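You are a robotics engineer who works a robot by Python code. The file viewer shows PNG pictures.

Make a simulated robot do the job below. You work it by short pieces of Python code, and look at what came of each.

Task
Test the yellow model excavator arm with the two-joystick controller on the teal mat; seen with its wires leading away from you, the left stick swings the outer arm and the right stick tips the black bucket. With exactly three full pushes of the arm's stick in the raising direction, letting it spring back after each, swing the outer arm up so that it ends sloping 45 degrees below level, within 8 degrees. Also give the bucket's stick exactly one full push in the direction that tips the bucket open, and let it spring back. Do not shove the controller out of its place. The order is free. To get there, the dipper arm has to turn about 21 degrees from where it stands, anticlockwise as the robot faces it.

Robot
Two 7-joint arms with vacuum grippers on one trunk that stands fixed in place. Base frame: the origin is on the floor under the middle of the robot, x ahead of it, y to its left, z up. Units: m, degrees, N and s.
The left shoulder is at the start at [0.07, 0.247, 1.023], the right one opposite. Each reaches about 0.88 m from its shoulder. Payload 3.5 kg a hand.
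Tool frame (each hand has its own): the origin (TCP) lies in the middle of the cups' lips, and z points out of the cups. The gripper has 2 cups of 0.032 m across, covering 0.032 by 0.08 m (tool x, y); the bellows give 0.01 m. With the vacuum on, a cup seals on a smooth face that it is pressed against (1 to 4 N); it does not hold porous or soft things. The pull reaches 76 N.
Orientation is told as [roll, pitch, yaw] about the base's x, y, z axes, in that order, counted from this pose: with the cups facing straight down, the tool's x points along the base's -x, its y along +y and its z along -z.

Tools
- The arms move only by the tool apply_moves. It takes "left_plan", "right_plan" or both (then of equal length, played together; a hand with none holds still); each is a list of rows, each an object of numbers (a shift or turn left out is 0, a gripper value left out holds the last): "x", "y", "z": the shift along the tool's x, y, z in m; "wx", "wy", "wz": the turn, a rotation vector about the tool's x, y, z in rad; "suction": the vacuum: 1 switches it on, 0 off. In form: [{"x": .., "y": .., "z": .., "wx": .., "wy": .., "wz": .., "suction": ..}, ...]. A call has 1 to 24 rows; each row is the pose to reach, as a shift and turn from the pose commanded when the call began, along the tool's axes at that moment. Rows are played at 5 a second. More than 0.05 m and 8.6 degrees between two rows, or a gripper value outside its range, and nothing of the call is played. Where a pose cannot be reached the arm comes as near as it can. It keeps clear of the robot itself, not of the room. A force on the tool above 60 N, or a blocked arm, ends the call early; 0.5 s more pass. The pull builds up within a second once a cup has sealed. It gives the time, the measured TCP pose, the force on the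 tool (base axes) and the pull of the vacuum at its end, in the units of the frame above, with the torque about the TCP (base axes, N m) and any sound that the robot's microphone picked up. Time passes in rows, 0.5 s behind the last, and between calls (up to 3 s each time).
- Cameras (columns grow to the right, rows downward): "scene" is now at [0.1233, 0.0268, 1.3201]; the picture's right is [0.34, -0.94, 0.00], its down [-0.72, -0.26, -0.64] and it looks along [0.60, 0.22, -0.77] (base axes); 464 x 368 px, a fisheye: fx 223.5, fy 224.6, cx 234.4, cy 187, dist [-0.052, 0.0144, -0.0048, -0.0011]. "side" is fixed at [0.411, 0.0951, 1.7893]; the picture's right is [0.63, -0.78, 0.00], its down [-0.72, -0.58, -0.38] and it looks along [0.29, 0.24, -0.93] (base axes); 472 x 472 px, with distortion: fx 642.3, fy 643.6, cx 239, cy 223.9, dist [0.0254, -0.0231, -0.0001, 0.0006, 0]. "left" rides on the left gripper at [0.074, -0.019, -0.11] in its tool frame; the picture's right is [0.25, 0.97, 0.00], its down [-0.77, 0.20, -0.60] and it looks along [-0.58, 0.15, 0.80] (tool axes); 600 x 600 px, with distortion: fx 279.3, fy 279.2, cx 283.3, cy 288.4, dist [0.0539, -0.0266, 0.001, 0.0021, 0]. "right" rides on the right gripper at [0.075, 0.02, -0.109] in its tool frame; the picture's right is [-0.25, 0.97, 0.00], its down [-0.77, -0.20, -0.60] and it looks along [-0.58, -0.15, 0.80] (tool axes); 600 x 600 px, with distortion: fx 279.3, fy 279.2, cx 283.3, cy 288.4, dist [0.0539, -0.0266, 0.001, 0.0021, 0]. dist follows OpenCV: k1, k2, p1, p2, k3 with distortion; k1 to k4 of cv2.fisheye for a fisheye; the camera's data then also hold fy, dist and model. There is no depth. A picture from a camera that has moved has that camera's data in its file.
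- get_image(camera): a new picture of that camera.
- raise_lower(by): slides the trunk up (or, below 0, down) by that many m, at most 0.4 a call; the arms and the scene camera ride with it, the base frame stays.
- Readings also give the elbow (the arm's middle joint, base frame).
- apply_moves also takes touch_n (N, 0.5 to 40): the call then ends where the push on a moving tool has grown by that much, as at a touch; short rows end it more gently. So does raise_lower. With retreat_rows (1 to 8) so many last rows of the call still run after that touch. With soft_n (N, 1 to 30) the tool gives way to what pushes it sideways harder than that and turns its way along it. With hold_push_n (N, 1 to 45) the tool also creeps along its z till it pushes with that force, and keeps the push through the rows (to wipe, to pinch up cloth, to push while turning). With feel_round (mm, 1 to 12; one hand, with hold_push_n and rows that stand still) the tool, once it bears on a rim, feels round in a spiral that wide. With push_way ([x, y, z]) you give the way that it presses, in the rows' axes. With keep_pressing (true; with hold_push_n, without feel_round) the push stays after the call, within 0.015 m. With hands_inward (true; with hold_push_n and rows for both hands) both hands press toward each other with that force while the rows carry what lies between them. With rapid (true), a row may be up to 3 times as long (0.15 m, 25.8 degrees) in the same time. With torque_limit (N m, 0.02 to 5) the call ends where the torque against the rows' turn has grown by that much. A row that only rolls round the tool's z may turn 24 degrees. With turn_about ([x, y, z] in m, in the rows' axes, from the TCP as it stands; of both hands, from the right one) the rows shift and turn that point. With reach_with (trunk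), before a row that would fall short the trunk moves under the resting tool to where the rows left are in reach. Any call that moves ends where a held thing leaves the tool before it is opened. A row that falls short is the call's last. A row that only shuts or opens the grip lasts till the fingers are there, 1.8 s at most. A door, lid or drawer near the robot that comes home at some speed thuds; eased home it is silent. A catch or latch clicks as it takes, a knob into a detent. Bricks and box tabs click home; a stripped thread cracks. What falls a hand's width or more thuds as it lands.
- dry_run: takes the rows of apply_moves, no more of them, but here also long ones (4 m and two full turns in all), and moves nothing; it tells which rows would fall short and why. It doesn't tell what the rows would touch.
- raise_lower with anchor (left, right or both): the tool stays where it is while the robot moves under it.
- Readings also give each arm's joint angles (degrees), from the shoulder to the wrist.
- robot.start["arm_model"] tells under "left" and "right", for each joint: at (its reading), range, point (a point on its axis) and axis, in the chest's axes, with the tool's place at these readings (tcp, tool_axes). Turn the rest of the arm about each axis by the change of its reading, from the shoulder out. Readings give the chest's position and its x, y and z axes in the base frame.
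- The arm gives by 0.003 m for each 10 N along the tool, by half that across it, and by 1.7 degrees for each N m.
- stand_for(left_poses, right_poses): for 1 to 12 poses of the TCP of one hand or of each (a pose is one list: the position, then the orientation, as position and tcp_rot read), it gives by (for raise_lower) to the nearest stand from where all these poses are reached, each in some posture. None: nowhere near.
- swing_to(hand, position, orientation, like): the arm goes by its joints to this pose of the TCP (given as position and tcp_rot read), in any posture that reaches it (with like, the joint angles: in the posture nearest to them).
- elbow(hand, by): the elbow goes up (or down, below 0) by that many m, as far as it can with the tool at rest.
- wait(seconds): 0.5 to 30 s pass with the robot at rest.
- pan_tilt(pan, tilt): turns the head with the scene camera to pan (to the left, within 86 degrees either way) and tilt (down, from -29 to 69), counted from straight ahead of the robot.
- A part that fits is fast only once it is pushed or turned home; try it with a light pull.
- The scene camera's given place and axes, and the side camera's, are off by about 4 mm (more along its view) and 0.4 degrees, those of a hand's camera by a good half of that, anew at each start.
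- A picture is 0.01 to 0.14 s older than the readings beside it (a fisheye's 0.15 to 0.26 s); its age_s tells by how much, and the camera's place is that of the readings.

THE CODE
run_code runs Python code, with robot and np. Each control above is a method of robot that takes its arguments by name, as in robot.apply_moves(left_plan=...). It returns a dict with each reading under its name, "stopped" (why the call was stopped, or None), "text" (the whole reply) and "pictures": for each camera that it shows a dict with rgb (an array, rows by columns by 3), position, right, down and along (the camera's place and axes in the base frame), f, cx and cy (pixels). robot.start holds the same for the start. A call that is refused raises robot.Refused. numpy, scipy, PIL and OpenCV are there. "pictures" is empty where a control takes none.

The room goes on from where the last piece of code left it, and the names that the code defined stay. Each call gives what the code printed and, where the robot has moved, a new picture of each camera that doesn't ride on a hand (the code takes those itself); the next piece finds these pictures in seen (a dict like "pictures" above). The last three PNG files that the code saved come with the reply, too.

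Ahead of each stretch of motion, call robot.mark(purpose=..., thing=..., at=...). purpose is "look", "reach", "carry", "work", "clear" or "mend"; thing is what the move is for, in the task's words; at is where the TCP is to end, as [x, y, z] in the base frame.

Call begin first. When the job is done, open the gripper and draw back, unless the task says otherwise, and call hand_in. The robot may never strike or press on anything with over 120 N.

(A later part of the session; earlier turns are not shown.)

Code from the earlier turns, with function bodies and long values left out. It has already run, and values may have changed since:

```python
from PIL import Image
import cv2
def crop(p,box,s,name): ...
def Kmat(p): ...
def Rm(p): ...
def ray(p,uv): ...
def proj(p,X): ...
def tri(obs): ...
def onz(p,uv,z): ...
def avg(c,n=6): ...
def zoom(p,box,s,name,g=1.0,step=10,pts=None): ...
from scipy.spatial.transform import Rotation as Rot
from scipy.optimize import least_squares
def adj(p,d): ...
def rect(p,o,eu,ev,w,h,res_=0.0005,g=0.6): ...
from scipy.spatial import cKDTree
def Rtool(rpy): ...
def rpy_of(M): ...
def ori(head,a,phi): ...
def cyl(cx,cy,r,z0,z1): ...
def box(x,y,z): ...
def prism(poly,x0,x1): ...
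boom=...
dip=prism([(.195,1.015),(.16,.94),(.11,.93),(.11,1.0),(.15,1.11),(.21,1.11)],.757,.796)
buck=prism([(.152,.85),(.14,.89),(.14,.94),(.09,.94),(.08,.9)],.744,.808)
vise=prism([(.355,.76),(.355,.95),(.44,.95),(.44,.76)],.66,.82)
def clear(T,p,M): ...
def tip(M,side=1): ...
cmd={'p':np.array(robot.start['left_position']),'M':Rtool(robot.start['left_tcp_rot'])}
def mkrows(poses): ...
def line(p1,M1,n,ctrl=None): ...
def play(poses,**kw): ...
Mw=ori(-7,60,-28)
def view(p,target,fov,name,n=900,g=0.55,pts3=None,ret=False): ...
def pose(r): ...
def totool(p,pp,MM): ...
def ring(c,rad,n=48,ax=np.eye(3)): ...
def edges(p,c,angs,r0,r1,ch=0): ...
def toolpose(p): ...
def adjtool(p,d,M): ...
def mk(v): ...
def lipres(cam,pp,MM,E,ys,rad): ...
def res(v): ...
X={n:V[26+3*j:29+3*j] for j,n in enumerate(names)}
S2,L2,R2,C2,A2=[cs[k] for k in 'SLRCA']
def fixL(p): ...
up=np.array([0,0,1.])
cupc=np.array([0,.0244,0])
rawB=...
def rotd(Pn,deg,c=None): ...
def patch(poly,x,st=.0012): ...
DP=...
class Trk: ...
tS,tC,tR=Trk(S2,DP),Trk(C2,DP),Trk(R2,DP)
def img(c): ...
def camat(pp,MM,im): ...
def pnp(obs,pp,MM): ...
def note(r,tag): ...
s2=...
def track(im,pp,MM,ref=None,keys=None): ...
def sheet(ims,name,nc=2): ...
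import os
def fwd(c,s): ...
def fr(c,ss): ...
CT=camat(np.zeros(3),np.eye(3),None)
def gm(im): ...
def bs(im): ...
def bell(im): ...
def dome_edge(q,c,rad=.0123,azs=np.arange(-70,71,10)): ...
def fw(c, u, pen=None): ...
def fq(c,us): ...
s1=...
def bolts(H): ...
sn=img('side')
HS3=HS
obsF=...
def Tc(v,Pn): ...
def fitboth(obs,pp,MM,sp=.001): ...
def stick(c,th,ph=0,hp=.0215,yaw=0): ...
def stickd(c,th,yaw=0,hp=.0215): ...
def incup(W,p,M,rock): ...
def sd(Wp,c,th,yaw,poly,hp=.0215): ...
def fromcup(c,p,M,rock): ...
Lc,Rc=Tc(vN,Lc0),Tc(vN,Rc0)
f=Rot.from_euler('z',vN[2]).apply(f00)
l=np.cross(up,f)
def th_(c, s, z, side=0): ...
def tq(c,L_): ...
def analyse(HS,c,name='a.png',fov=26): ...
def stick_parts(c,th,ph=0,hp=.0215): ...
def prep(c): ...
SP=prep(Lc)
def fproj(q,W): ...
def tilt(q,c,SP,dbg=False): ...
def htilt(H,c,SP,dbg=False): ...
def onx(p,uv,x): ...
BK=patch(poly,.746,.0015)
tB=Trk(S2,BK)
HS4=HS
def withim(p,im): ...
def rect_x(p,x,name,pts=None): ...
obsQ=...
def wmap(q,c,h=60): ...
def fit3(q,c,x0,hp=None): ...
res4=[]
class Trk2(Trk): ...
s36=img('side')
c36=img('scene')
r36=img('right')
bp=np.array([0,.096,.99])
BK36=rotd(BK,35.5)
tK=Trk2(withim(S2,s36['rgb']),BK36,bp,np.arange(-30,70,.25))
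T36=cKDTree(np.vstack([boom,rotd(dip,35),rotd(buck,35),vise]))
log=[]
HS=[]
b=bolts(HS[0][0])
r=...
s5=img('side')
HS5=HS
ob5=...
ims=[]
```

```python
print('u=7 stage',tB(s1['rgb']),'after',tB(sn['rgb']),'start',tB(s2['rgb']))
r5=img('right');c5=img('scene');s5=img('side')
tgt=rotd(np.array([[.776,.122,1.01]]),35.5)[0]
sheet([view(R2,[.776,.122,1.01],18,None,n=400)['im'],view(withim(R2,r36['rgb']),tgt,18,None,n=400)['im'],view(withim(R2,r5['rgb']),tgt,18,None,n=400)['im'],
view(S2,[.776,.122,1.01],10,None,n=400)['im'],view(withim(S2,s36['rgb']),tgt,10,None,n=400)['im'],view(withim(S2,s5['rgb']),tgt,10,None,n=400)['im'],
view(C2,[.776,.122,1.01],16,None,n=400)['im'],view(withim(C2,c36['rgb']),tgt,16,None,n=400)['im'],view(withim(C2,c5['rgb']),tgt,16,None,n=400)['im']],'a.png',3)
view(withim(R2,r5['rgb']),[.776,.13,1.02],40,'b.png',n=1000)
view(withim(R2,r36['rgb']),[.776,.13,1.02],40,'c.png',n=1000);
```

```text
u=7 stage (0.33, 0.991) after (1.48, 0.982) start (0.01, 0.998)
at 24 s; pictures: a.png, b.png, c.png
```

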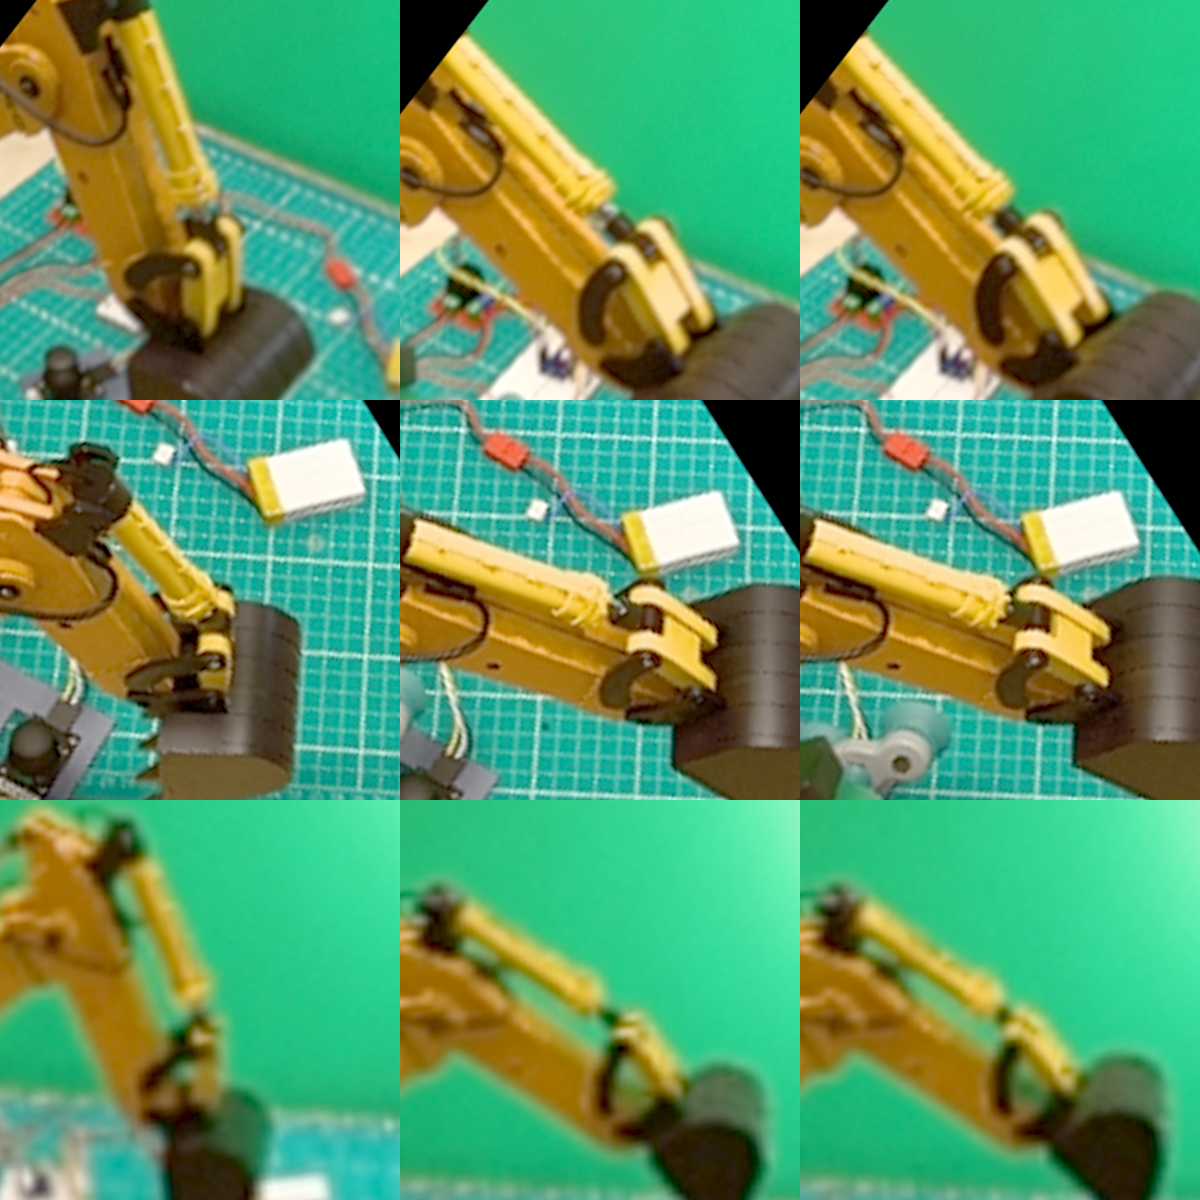

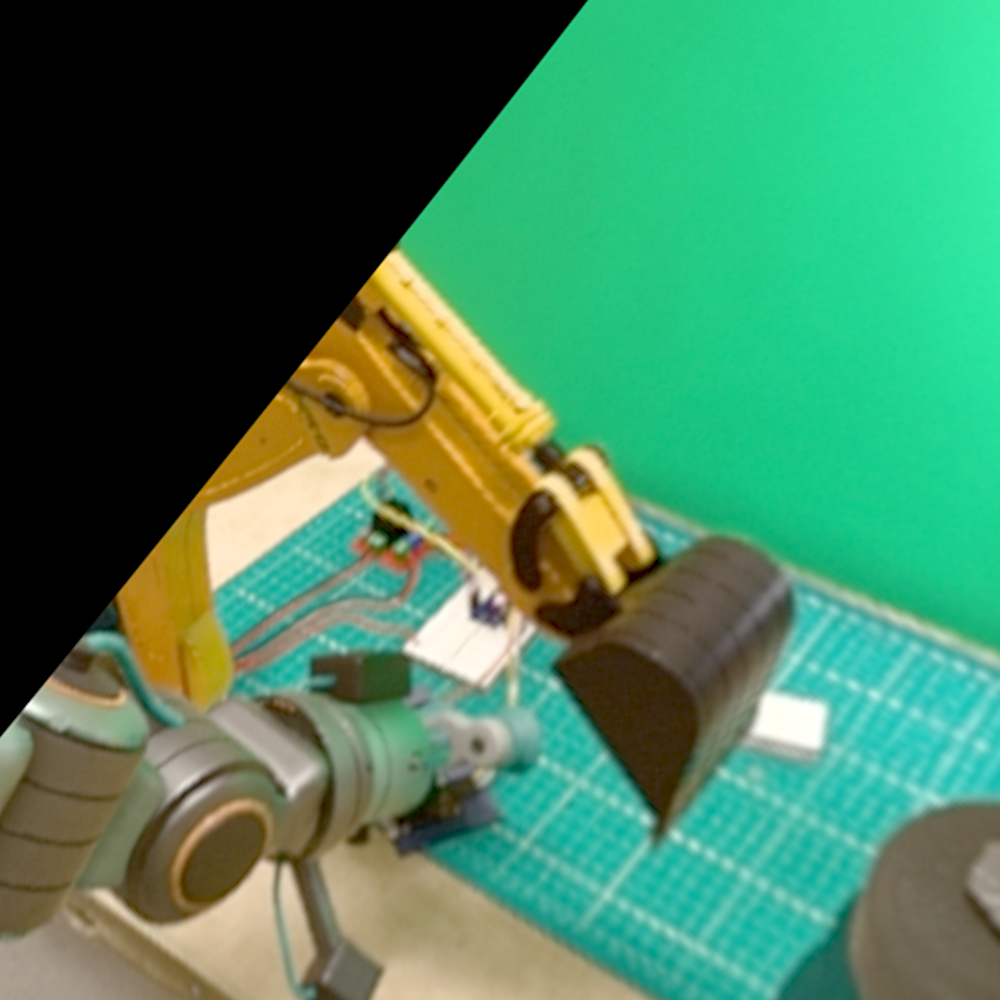

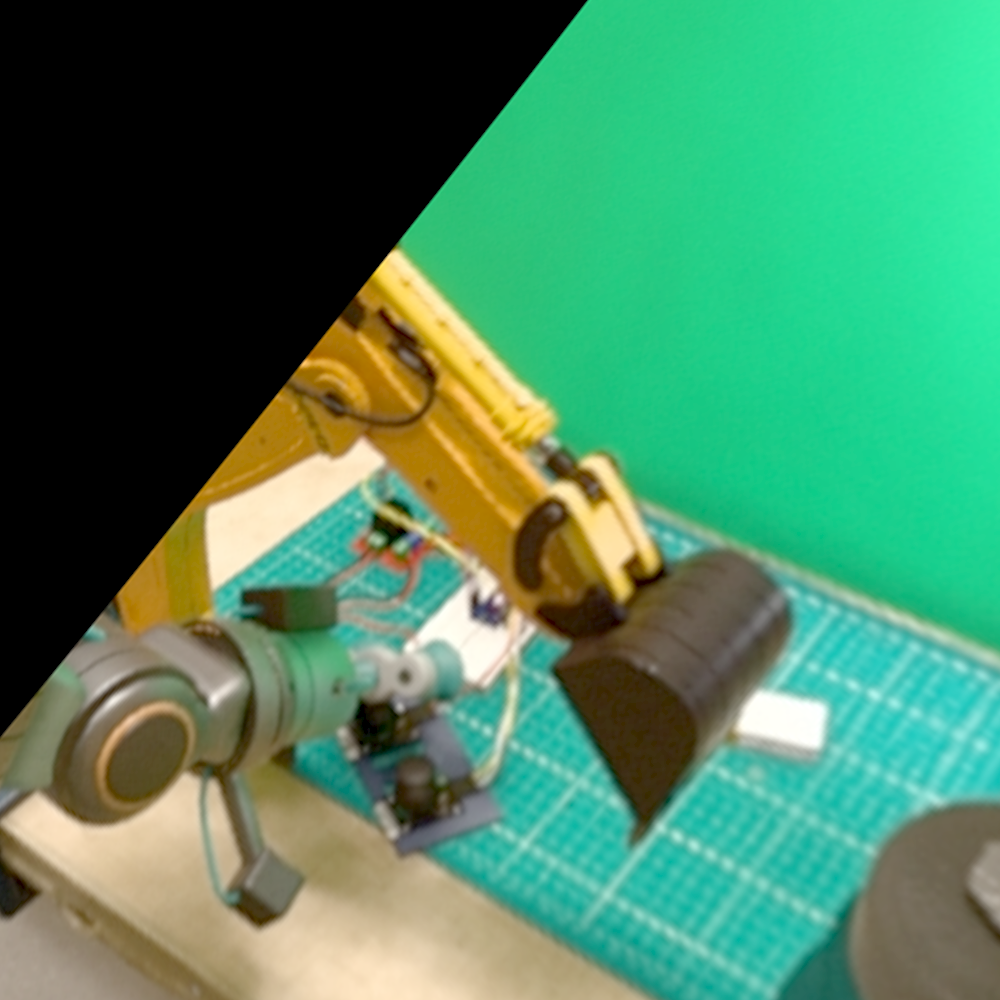

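```python
st={'rest':rawB,'F':HS3[2][0],'arm2':HS4[0][0],'b0':HS5[0][0],'bend':HS5[1][0],'brel':HS5[2][0]}
ims=[]
lips=np.vstack([ring([0,.0244,-.0005],.0166,36),ring([0,-.0244,-.0005],.0166,36)])
for k in['arm2','b0','bend']:
    zoom(st[k],(190,220,420,360),4.5,k+'.png',0.5,pts=proj(CT,lips))
try:
    import mujoco;print('mujoco')
except Exception as e: print(e)
```

```text
mujoco
at 24 s; pictures: arm2.png, b0.png, bend.png
```

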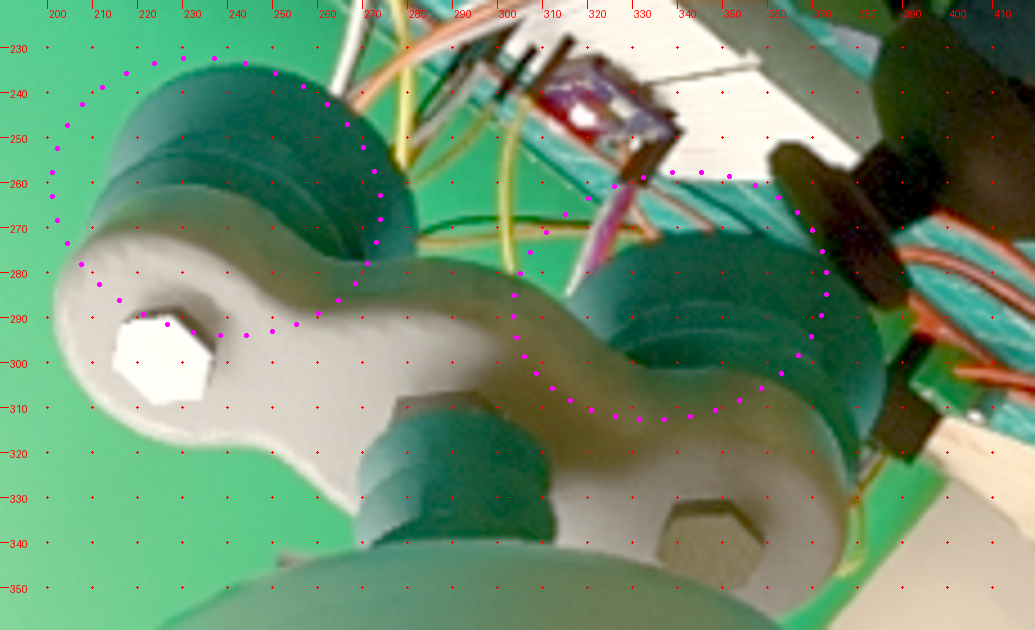

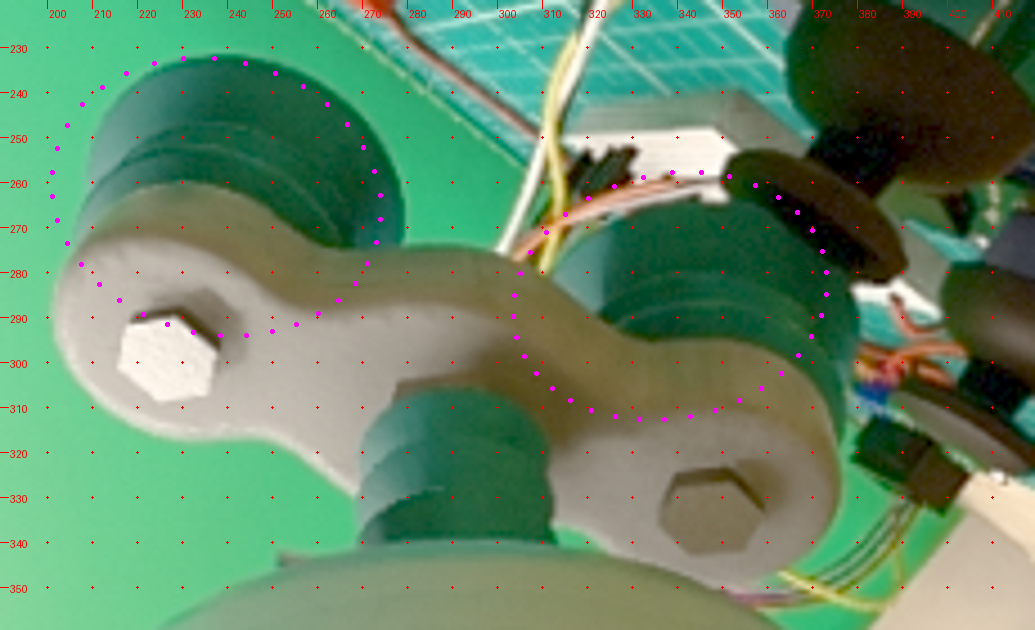

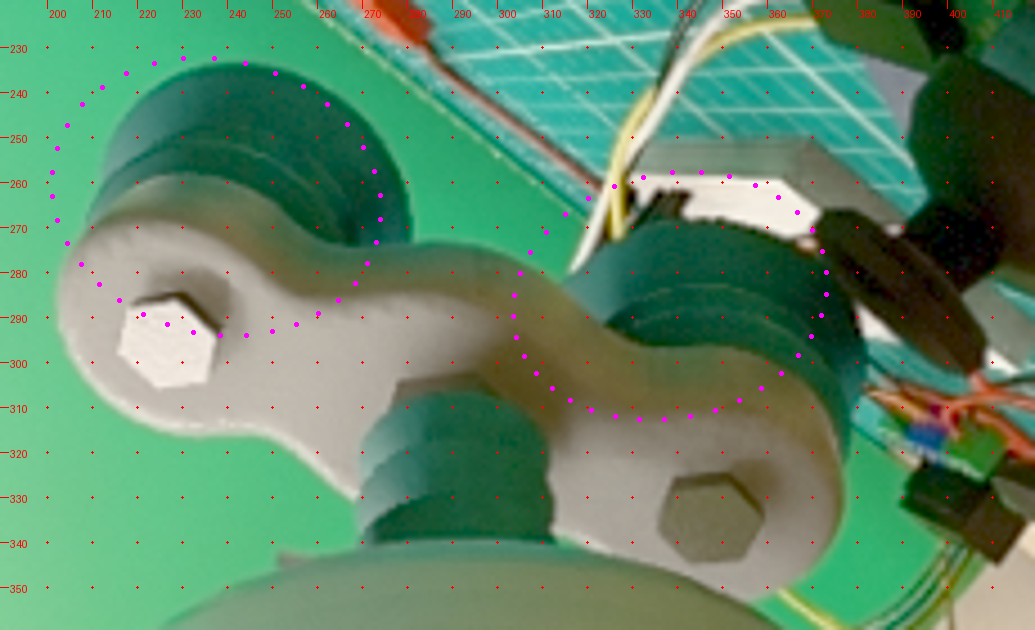

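```python
E={'arm2':([(213,256),(220,243),(241,233.5),(260,240.5),(276,255.5),(282,272)],[(316,285),(330,274.5),(347,271),(367,275.5),(386,299)]),
'b0':([(208.5,255),(220,237.7),(237,231.7),(260,238.5),(275,254),(279.3,268)],[(310,277),(325,268),(345,264.2),(380,292)]),
'bend':([(212,256),(220,242),(241,233.3),(260,239),(276,256),(281,272)],[(316,280),(327,272),(345,268.3),(366,272.5),(382,298)]),
'F':([(209.5,255),(238,231),(260,237),(280,268)],[(313,281),(325,270),(348,264.5),(370,272),(382,292)])}
BO={k:np.array(bolts(st[k])) for k in E}
bolt0=np.array([onz(CT,u,-.027) for u in[(228,303.5),(348.5,327)]])
def head(Pn,x,zp):
    pv=np.array([0,0,zp]);return (Pn-pv)@Rot.from_rotvec([-x[0],-x[1],0]).as_matrix().T+pv-[0,0,x[2]]
rl=[ring([0,y,-.0005],.0166,720) for y in(-.0244,.0244)]
def rs(v):
    o=[]
    for i,k in enumerate(E):
        x=v[1+3*i:4+3*i];o+=list(((proj(CT,head(bolt0,x,v[0]))-proj(CT,bolt0))-BO[k]).ravel()/.3)
        for e,rg in zip(E[k],rl):
            uv=proj(CT,head(rg,x,v[0])).astype(np.float32)
            o+=[cv2.pointPolygonTest(uv,(float(a),float(b)),True)/.6 for a,b in e]
    return np.array(o)
s_=least_squares(rs,[-.02]+[.15,.02,.001]*4,diff_step=1e-2,x_scale=[.001]+[.01,.01,.001]*4,loss='soft_l1')
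zp=s_.x[0];HD={k:s_.x[1+3*i:4+3*i] for i,k in enumerate(E)};print(zp,s_.fun.std())
PO={'arm2':(res4[0][0],res4[0][1],Lc,23),'b0':pnp(ob5[0],*toolpose(HS5[0][0]))[:2]+(Rc,0),'bend':pnp(ob5[1],*toolpose(HS5[1][0]))[:2]+(Rc,15.5),'F':pnp(obsF,*toolpose(st['F']))[:2]+(Lc,11)}
FL=np.array([f,l,up])
for k in E:
    x=HD[k];p,M,c,t=PO[k]
    print(k,'alpha %.1f beta %.1f slide %.2f'%(np.degrees(x[0]),np.degrees(x[1]),x[2]*1e3),(FL@(p-th_(c,0,0))*1e3).round(1))
    azs=np.arange(-15,91,15)
    Wp=head(np.array([cupc+[.016*np.cos(a),.016*np.sin(a),-.0005] for a in np.radians(azs)]),x,zp)@M.T+p
    q_=((Wp-(c-[0,0,.0215]))@Rot.from_rotvec(np.radians(t)*l).as_matrix()-[0,0,.0215])@FL.T*1e3
    print('   ',' '.join('%d:(%.1f,%.1f,%.1f)'%(a,*w) for a,w in zip(azs,q_)))
```

```text
-0.01732754132119852 1.1861270911655784
arm2 alpha 12.9 beta 5.4 slide 3.47 [14.9 -0.3 -1.9]
    -15:(1.8,-7.0,8.3) 0:(-0.3,-4.6,5.6) 15:(-2.7,-1.7,3.8) 30:(-5.0,1.7,3.0) 45:(-7.2,5.2,3.3) 60:(-9.1,8.7,4.6) 75:(-10.6,11.9,6.9) 90:(-11.5,14.5,10.0)
b0 alpha 7.8 beta 2.7 slide 0.86 [ 4.4  0.9 -1.6]
    -15:(6.6,-5.9,3.5) 0:(3.8,-3.3,1.7) 15:(1.2,-0.2,0.7) 30:(-0.9,3.4,0.7) 45:(-2.6,7.1,1.6) 60:(-3.5,10.8,3.4) 75:(-3.8,14.1,5.9) 90:(-3.3,16.9,9.0)
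bend alpha 11.3 beta 7.6 slide 1.17 [21.1 -0.3 -4.8]
    -15:(15.7,-5.6,6.5) 0:(13.3,-3.2,4.0) 15:(10.8,-0.2,2.5) 30:(8.4,3.2,2.0) 45:(6.3,6.7,2.6) 60:(4.5,10.2,4.1) 75:(3.3,13.3,6.6) 90:(2.6,15.9,9.8)
F alpha 8.7 beta 1.2 slide 1.32 [  5.6  -2.5 -11.3]
    -15:(3.5,-9.8,-5.1) 0:(1.1,-7.3,-7.4) 15:(-1.3,-4.2,-8.8) 30:(-3.4,-0.6,-9.3) 45:(-5.1,3.1,-8.7) 60:(-6.4,6.8,-7.2) 75:(-7.0,10.2,-4.8) 90:(-7.1,13.0,-1.7)
at 24 s; pictures: none, as the robot has not moved
```

```python
ims=[]
for k in['b0','arm2','bend','F']:
    x=HD[k];p,M,c,t=PO[k];q=camat(p,M,st[k]['rgb'])
    ims.append(view(q,c+.005*f+[0,0,.002],22,None,n=560,g=.45,pts3=np.vstack([head(rl[1][::15],x,zp)@M.T+p]+stick_parts(c,t)[2:]))['im'])
sheet(ims,'a.png')
```

```text
at 24 s; pictures: a.png
```

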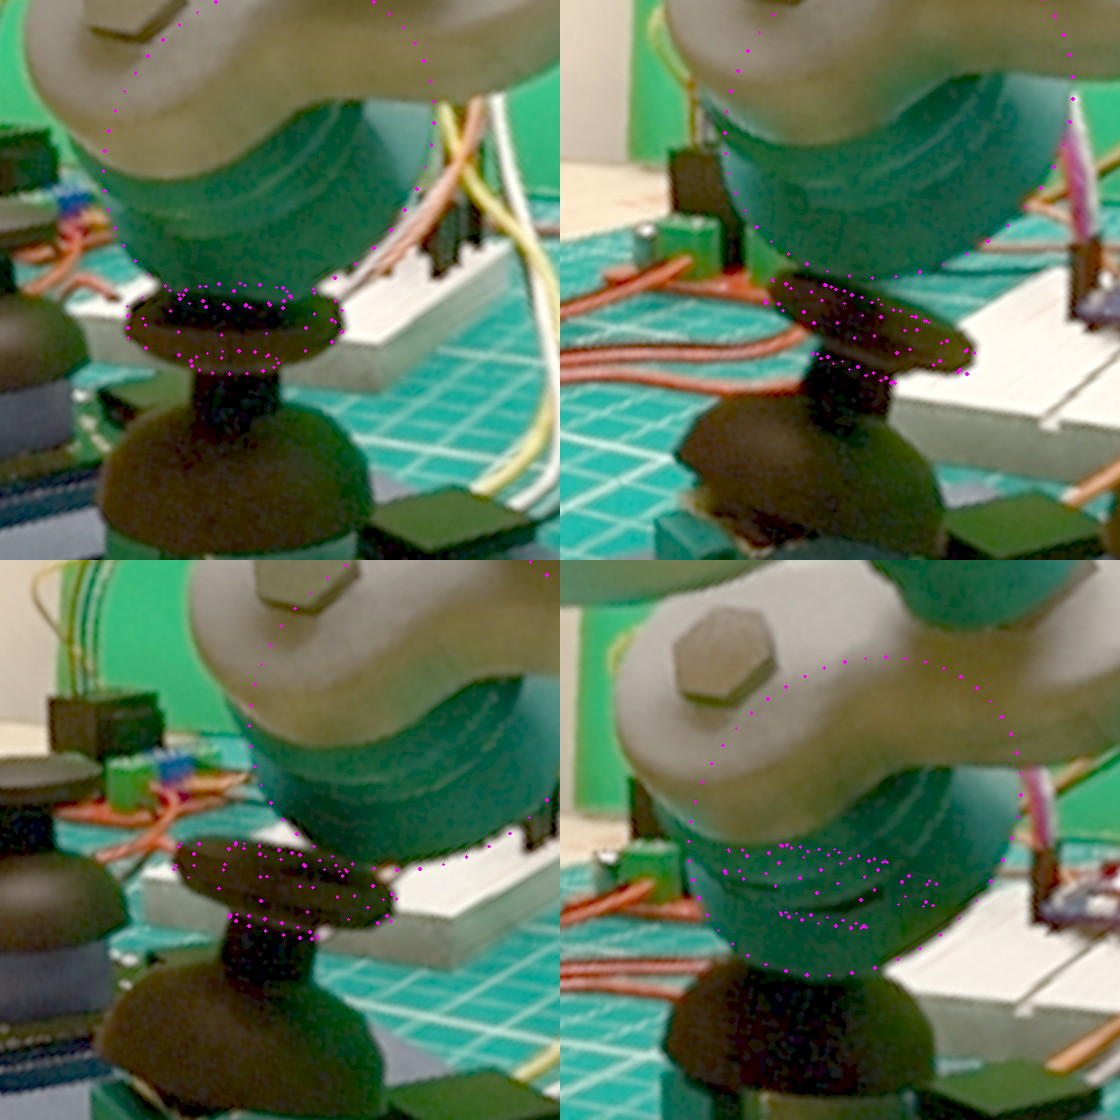

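```python
angs=np.arange(-15,48,.25);tC=Trk(C2,DP)
def dipper():
    return tC(img('scene')['rgb']),tR(img('right')['rgb']),tS(img('side')['rgb'])
print(dipper())
log=[];HS=[]
robot.mark(purpose='mend',thing="the arm's stick (left stick): lower the outer arm, which rose too far",at=th_(Lc,-7,-1.6,-3.5).tolist())
r=play(tq(Lc,[(5,7,-50),(3,8,-35),(1,8,-18),(-.5,5,-6),(-1,1.5,-2),(-1,-1.5,-2),(-4,-1.6,-2.8),(-7,-1.6,-3.5)]));note(r,'pull')
HS.append((img('left'),-7))
r=play(tq(Lc,[(-6,3,-2),(-5,4,1)]));note(r,'release')
HS.append((img('left'),0));log.append(dipper())
for x in log:print(x)
HS6=HS
analyse(HS,Lc,fov=30);print([htilt(H,Lc,SP)[0] for H,s in HS])
```

```text
((35.09, 0.921), (34.84, 0.757), (32.93, 0.386))
('pull', 25.9, [0.2, 0.0, 1.0], [0.8334, 0.2322, 0.8219], None)
('release', 27.8, [-0.4, 0.1, -0.8], [0.8369, 0.2348, 0.8237], None)
((20.23, 0.927), (20.51, 0.823), (18.33, 0.519))
-7 along,left,up [-6.  -2.7 -1.3] pnp-read [-0.7 -0.6  2.3] (8, np.float64(1.2)) (np.float64(-19.5), array([-9.5,  4.4]), array([-15.5,  -4.1])) [[-0.2, 0.8], [0.8, 0.6]]
0 along,left,up [-4.4  1.2  3.4] pnp-read [ 0.5 -1.4  1.3] (7, np.float64(0.8)) (np.float64(-18.6), array([1.4, 3.3]), array([-3.2, -0.5])) [[0.0, 0.2], [-0.2, 0.0]]
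[-14.0, -3.0]
at 28 s; pictures: scene, side, a.png
```

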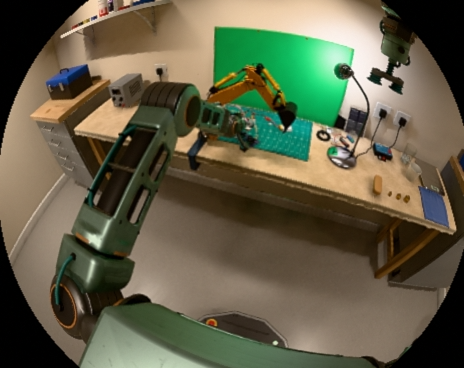

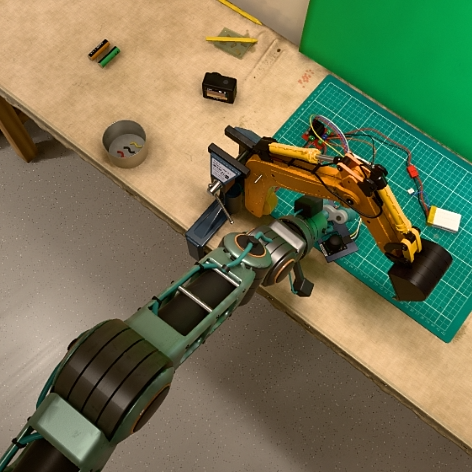

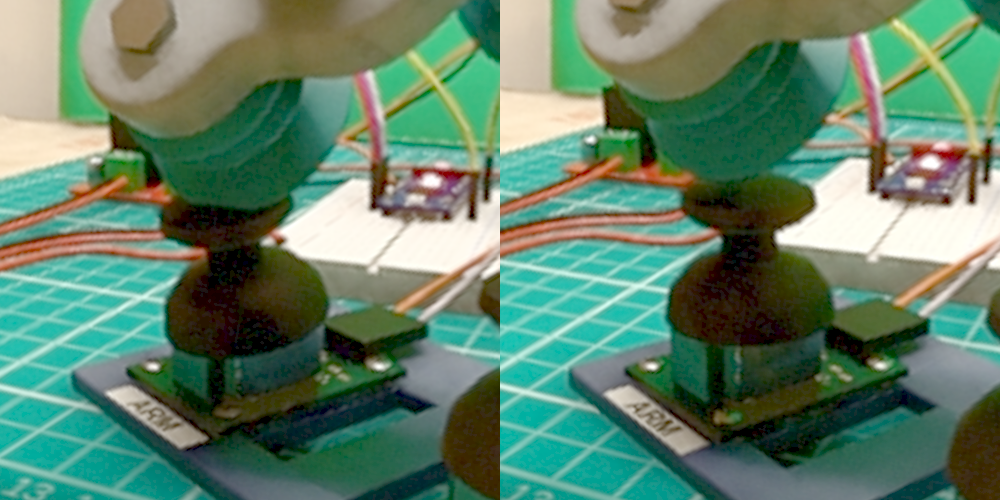

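```python
H=HS6[0][0];p,M,q,e=track(H['rgb'],*toolpose(H))
ims=[view(q,Lc-[0,0,.008],22,None,n=520,g=0.4,pts3=np.vstack(stick_parts(Lc,t)+[X[k] for k in['sLnr','sLnl','sLfr']]))['im'] for t in(-10,-13,-16)]
H=HS6[1][0];p,M,q,e=track(H['rgb'],*toolpose(H))
ims.append(view(q,Lc-[0,0,.008],22,None,n=520,g=0.4,pts3=np.vstack(stick_parts(Lc,0)+[X[k] for k in['sLnr','sLnl','sLfr']]))['im'])
sheet(ims,'a.png')
s20=img('side')
rect_x(withim(S2,s20['rgb']),.763,'b.png',rotd(np.array([X[k] for k in['pivot','dot','rodpin']]),20.3))
zoom(HS6[0][0],(190,220,420,360),4.5,'c.png',0.5,pts=proj(CT,lips))
```

```text
at 28 s; pictures: a.png, b.png, c.png
```

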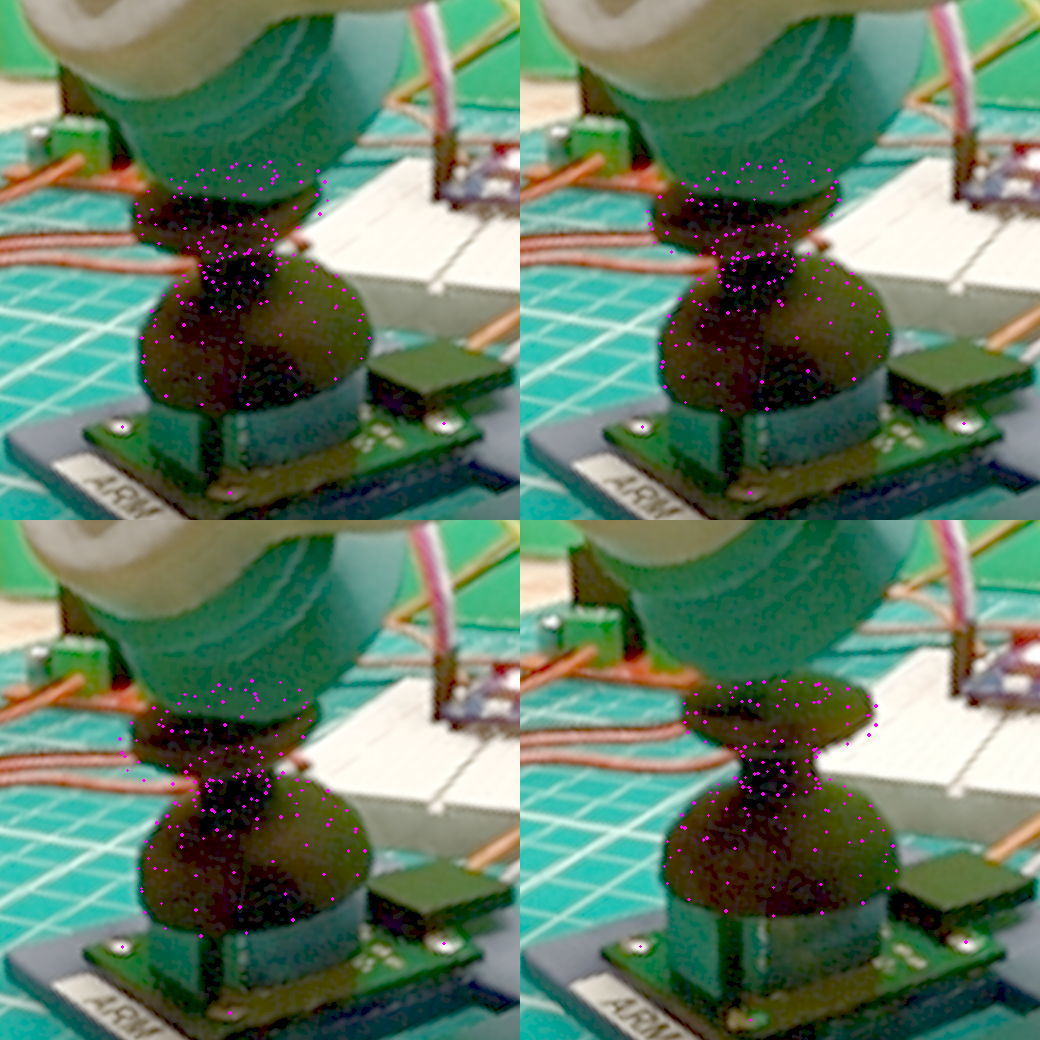

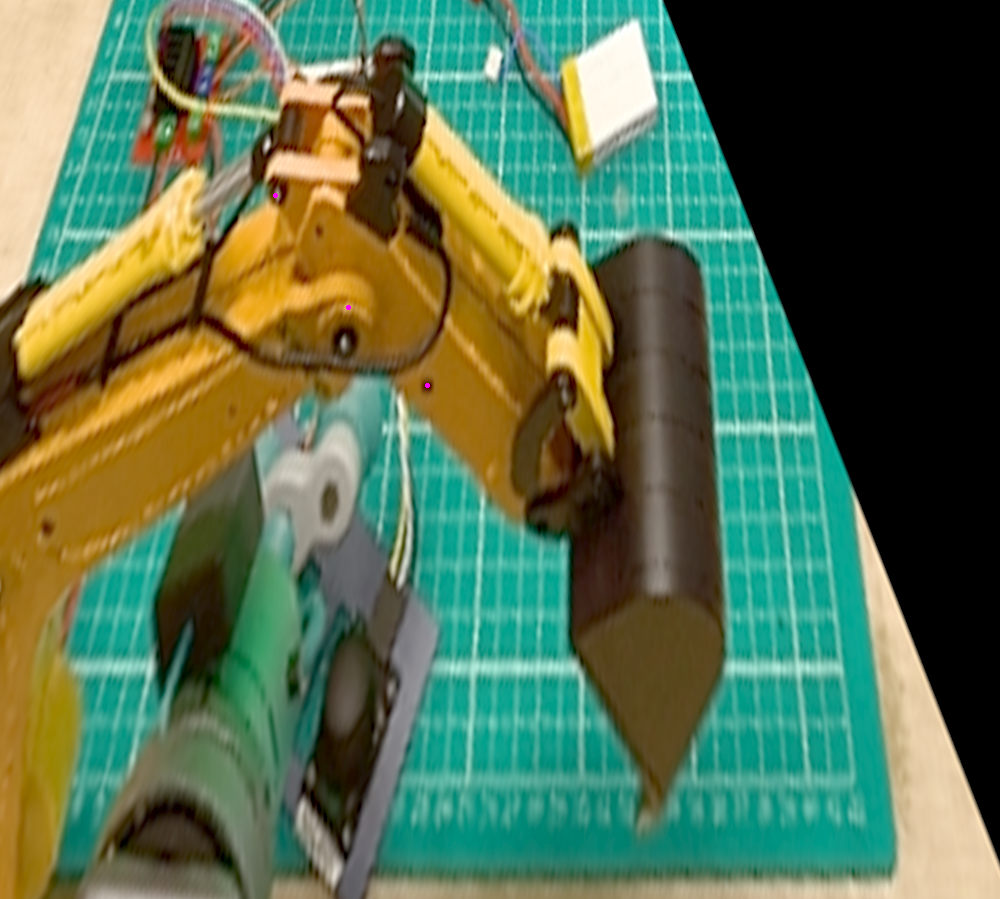

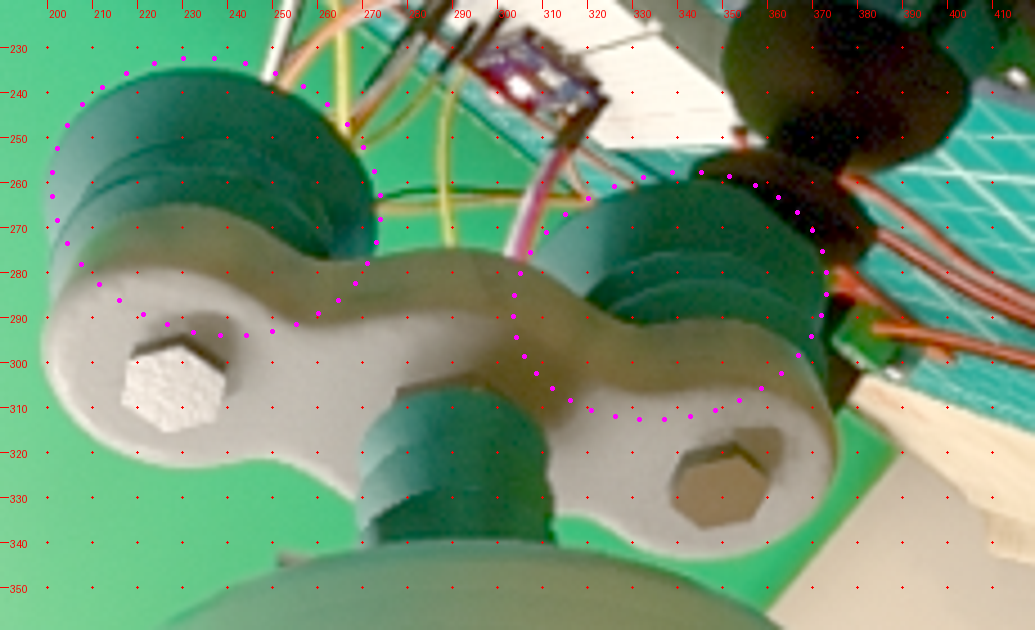

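```python
log=[];HS=[]
robot.mark(purpose='work',thing="the arm's stick (left stick), second full push",at=th_(Lc,24,-8).tolist())
for seq in([(-3.5,2.1),(0,-.3),(4,-2)],[(7.5,-2.3),(11,-2.7)],[(16.5,-3.9)],[(20.5,-6.5,-1)],[(23.5,-8,-1.5)]):
    r=play(tq(Lc,seq));note(r,seq[-1]);s=seq[-1][0]
    HS.append((img('left'),s))
    if np.linalg.norm(r['left_force'])>5.5:break
r=play(tq(Lc,[(s-7,1),(5,4),(-1,3.5,-2)]));note(r,'release')
HS.append((img('left'),0));log.append(dipper())
for x in log:print(x)
HS7=HS
analyse(HS,Lc,fov=30);print([htilt(H,Lc,SP)[0] for H,s in HS])
```

```text
((4, -2), 28.7, [-0.1, 0.6, 1.2], [0.8442, 0.23, 0.8202], None)
((11, -2.7), 29.5, [-0.9, 0.7, 1.3], [0.8504, 0.2283, 0.8194], None)
((16.5, -3.9), 30.2, [-0.6, 0.1, 2.8], [0.853, 0.223, 0.8174], None)
((20.5, -6.5, -1), 31.9, [1.5, 0.4, 1.6], [0.8575, 0.2208, 0.8147], None)
((23.5, -8, -1.5), 33.0, [0.5, 0.2, 3.9], [0.8599, 0.2186, 0.8148], None)
('release', 34.0, [0.2, 0.4, -0.3], [0.8383, 0.2293, 0.8245], None)
((44.93, 0.804), (40.5, 0.644), (-1.35, 0.271))
4 along,left,up [ 4.2  0.6 -1. ] pnp-read [ 0.6 -1.3  2.2] (7, np.float64(1.3)) (np.float64(-18.4), array([1. , 3.3]), array([-3.3, -0.8])) [[-1.8, -4.0], [-0.8, 7.4]]
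11 along,left,up [10.8  0.4 -2.8] pnp-read [ 0.5 -0.7  0.6] (8, np.float64(1.5)) (np.float64(-18.5), array([10.2,  2.3]), array([ 4.5, -2.4])) [[-2.2, -7.4], [-2.6, 11.0]]
16.5 along,left,up [15.4 -0.1 -3.4] pnp-read [ 0.  -0.3  1.4] (5, np.float64(1.6)) (np.float64(-17.1), array([19.7, -0.6]), array([20.7,  1.3])) [[-2.2, -8.0], [-1.8, 10.2]]
20.5 along,left,up [20.3 -0.8 -5.7] pnp-read [ 0.9 -0.2  1. ] (5, np.float64(2.0)) (np.float64(-17.7), array([15.8,  2.2]), array([15. ,  0.5])) [[-0.8, -11.8], [-1.6, 5.0]]
23.5 along,left,up [24.5 -1.8 -6.9] pnp-read [ 0.7 -1.8  1.4] (5, np.float64(4.6)) (np.float64(-18.5), array([19.9,  6.7]), array([18.3,  1.6])) [[-1.0, -12.0], [-1.8, 5.2]]
0 along,left,up [-0.5 -1.6  2.5] pnp-read [ 1.1 -0.7  1. ] (7, np.float64(0.9)) (np.float64(-18.8), array([1.8, 2.5]), array([-2.8, -2.8])) [[0.4, 2.2], [0.0, -1.6]]
[-3.0, 5.0, 15.0, 10.0, 18.0, -2.0]
at 34 s; pictures: scene, side, a.png
```

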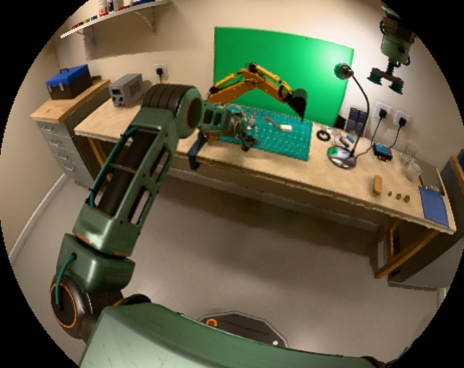

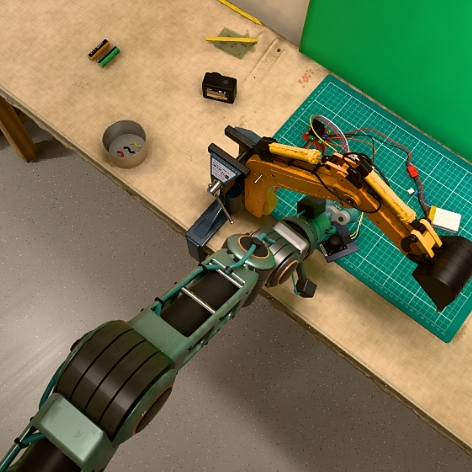

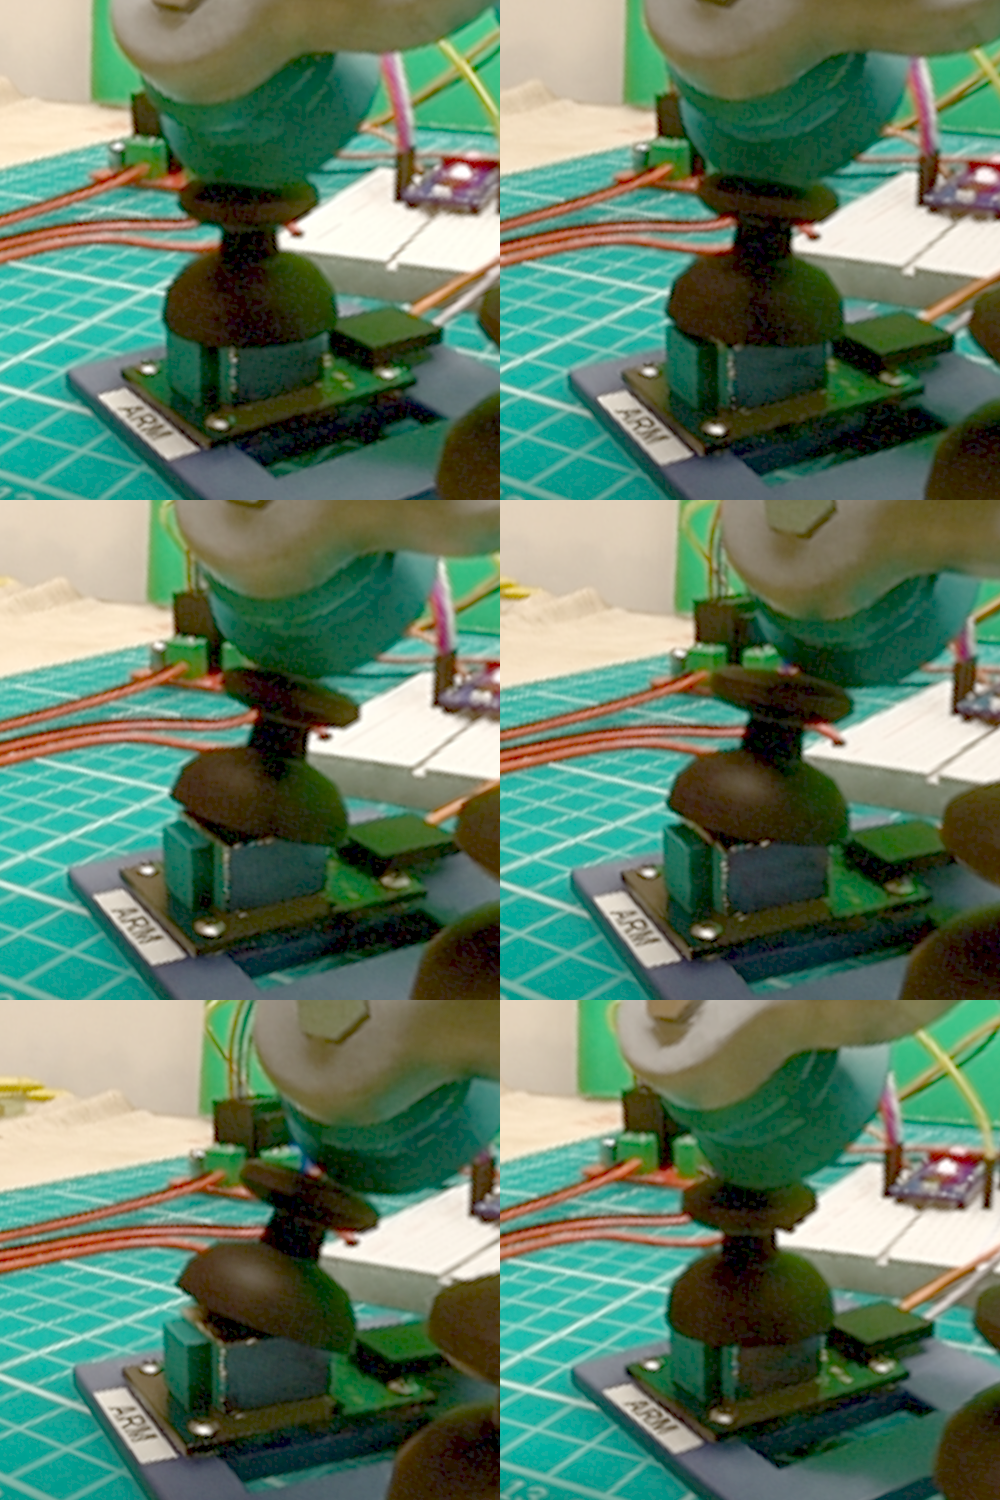

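```python
for i,n in[(2,'a'),(3,'b'),(4,'c')]:
    zoom(HS7[i][0],(260,30,560,330),3.5,n+'.png',0.5)
```

```text
at 34 s; pictures: a.png, b.png, c.png
```

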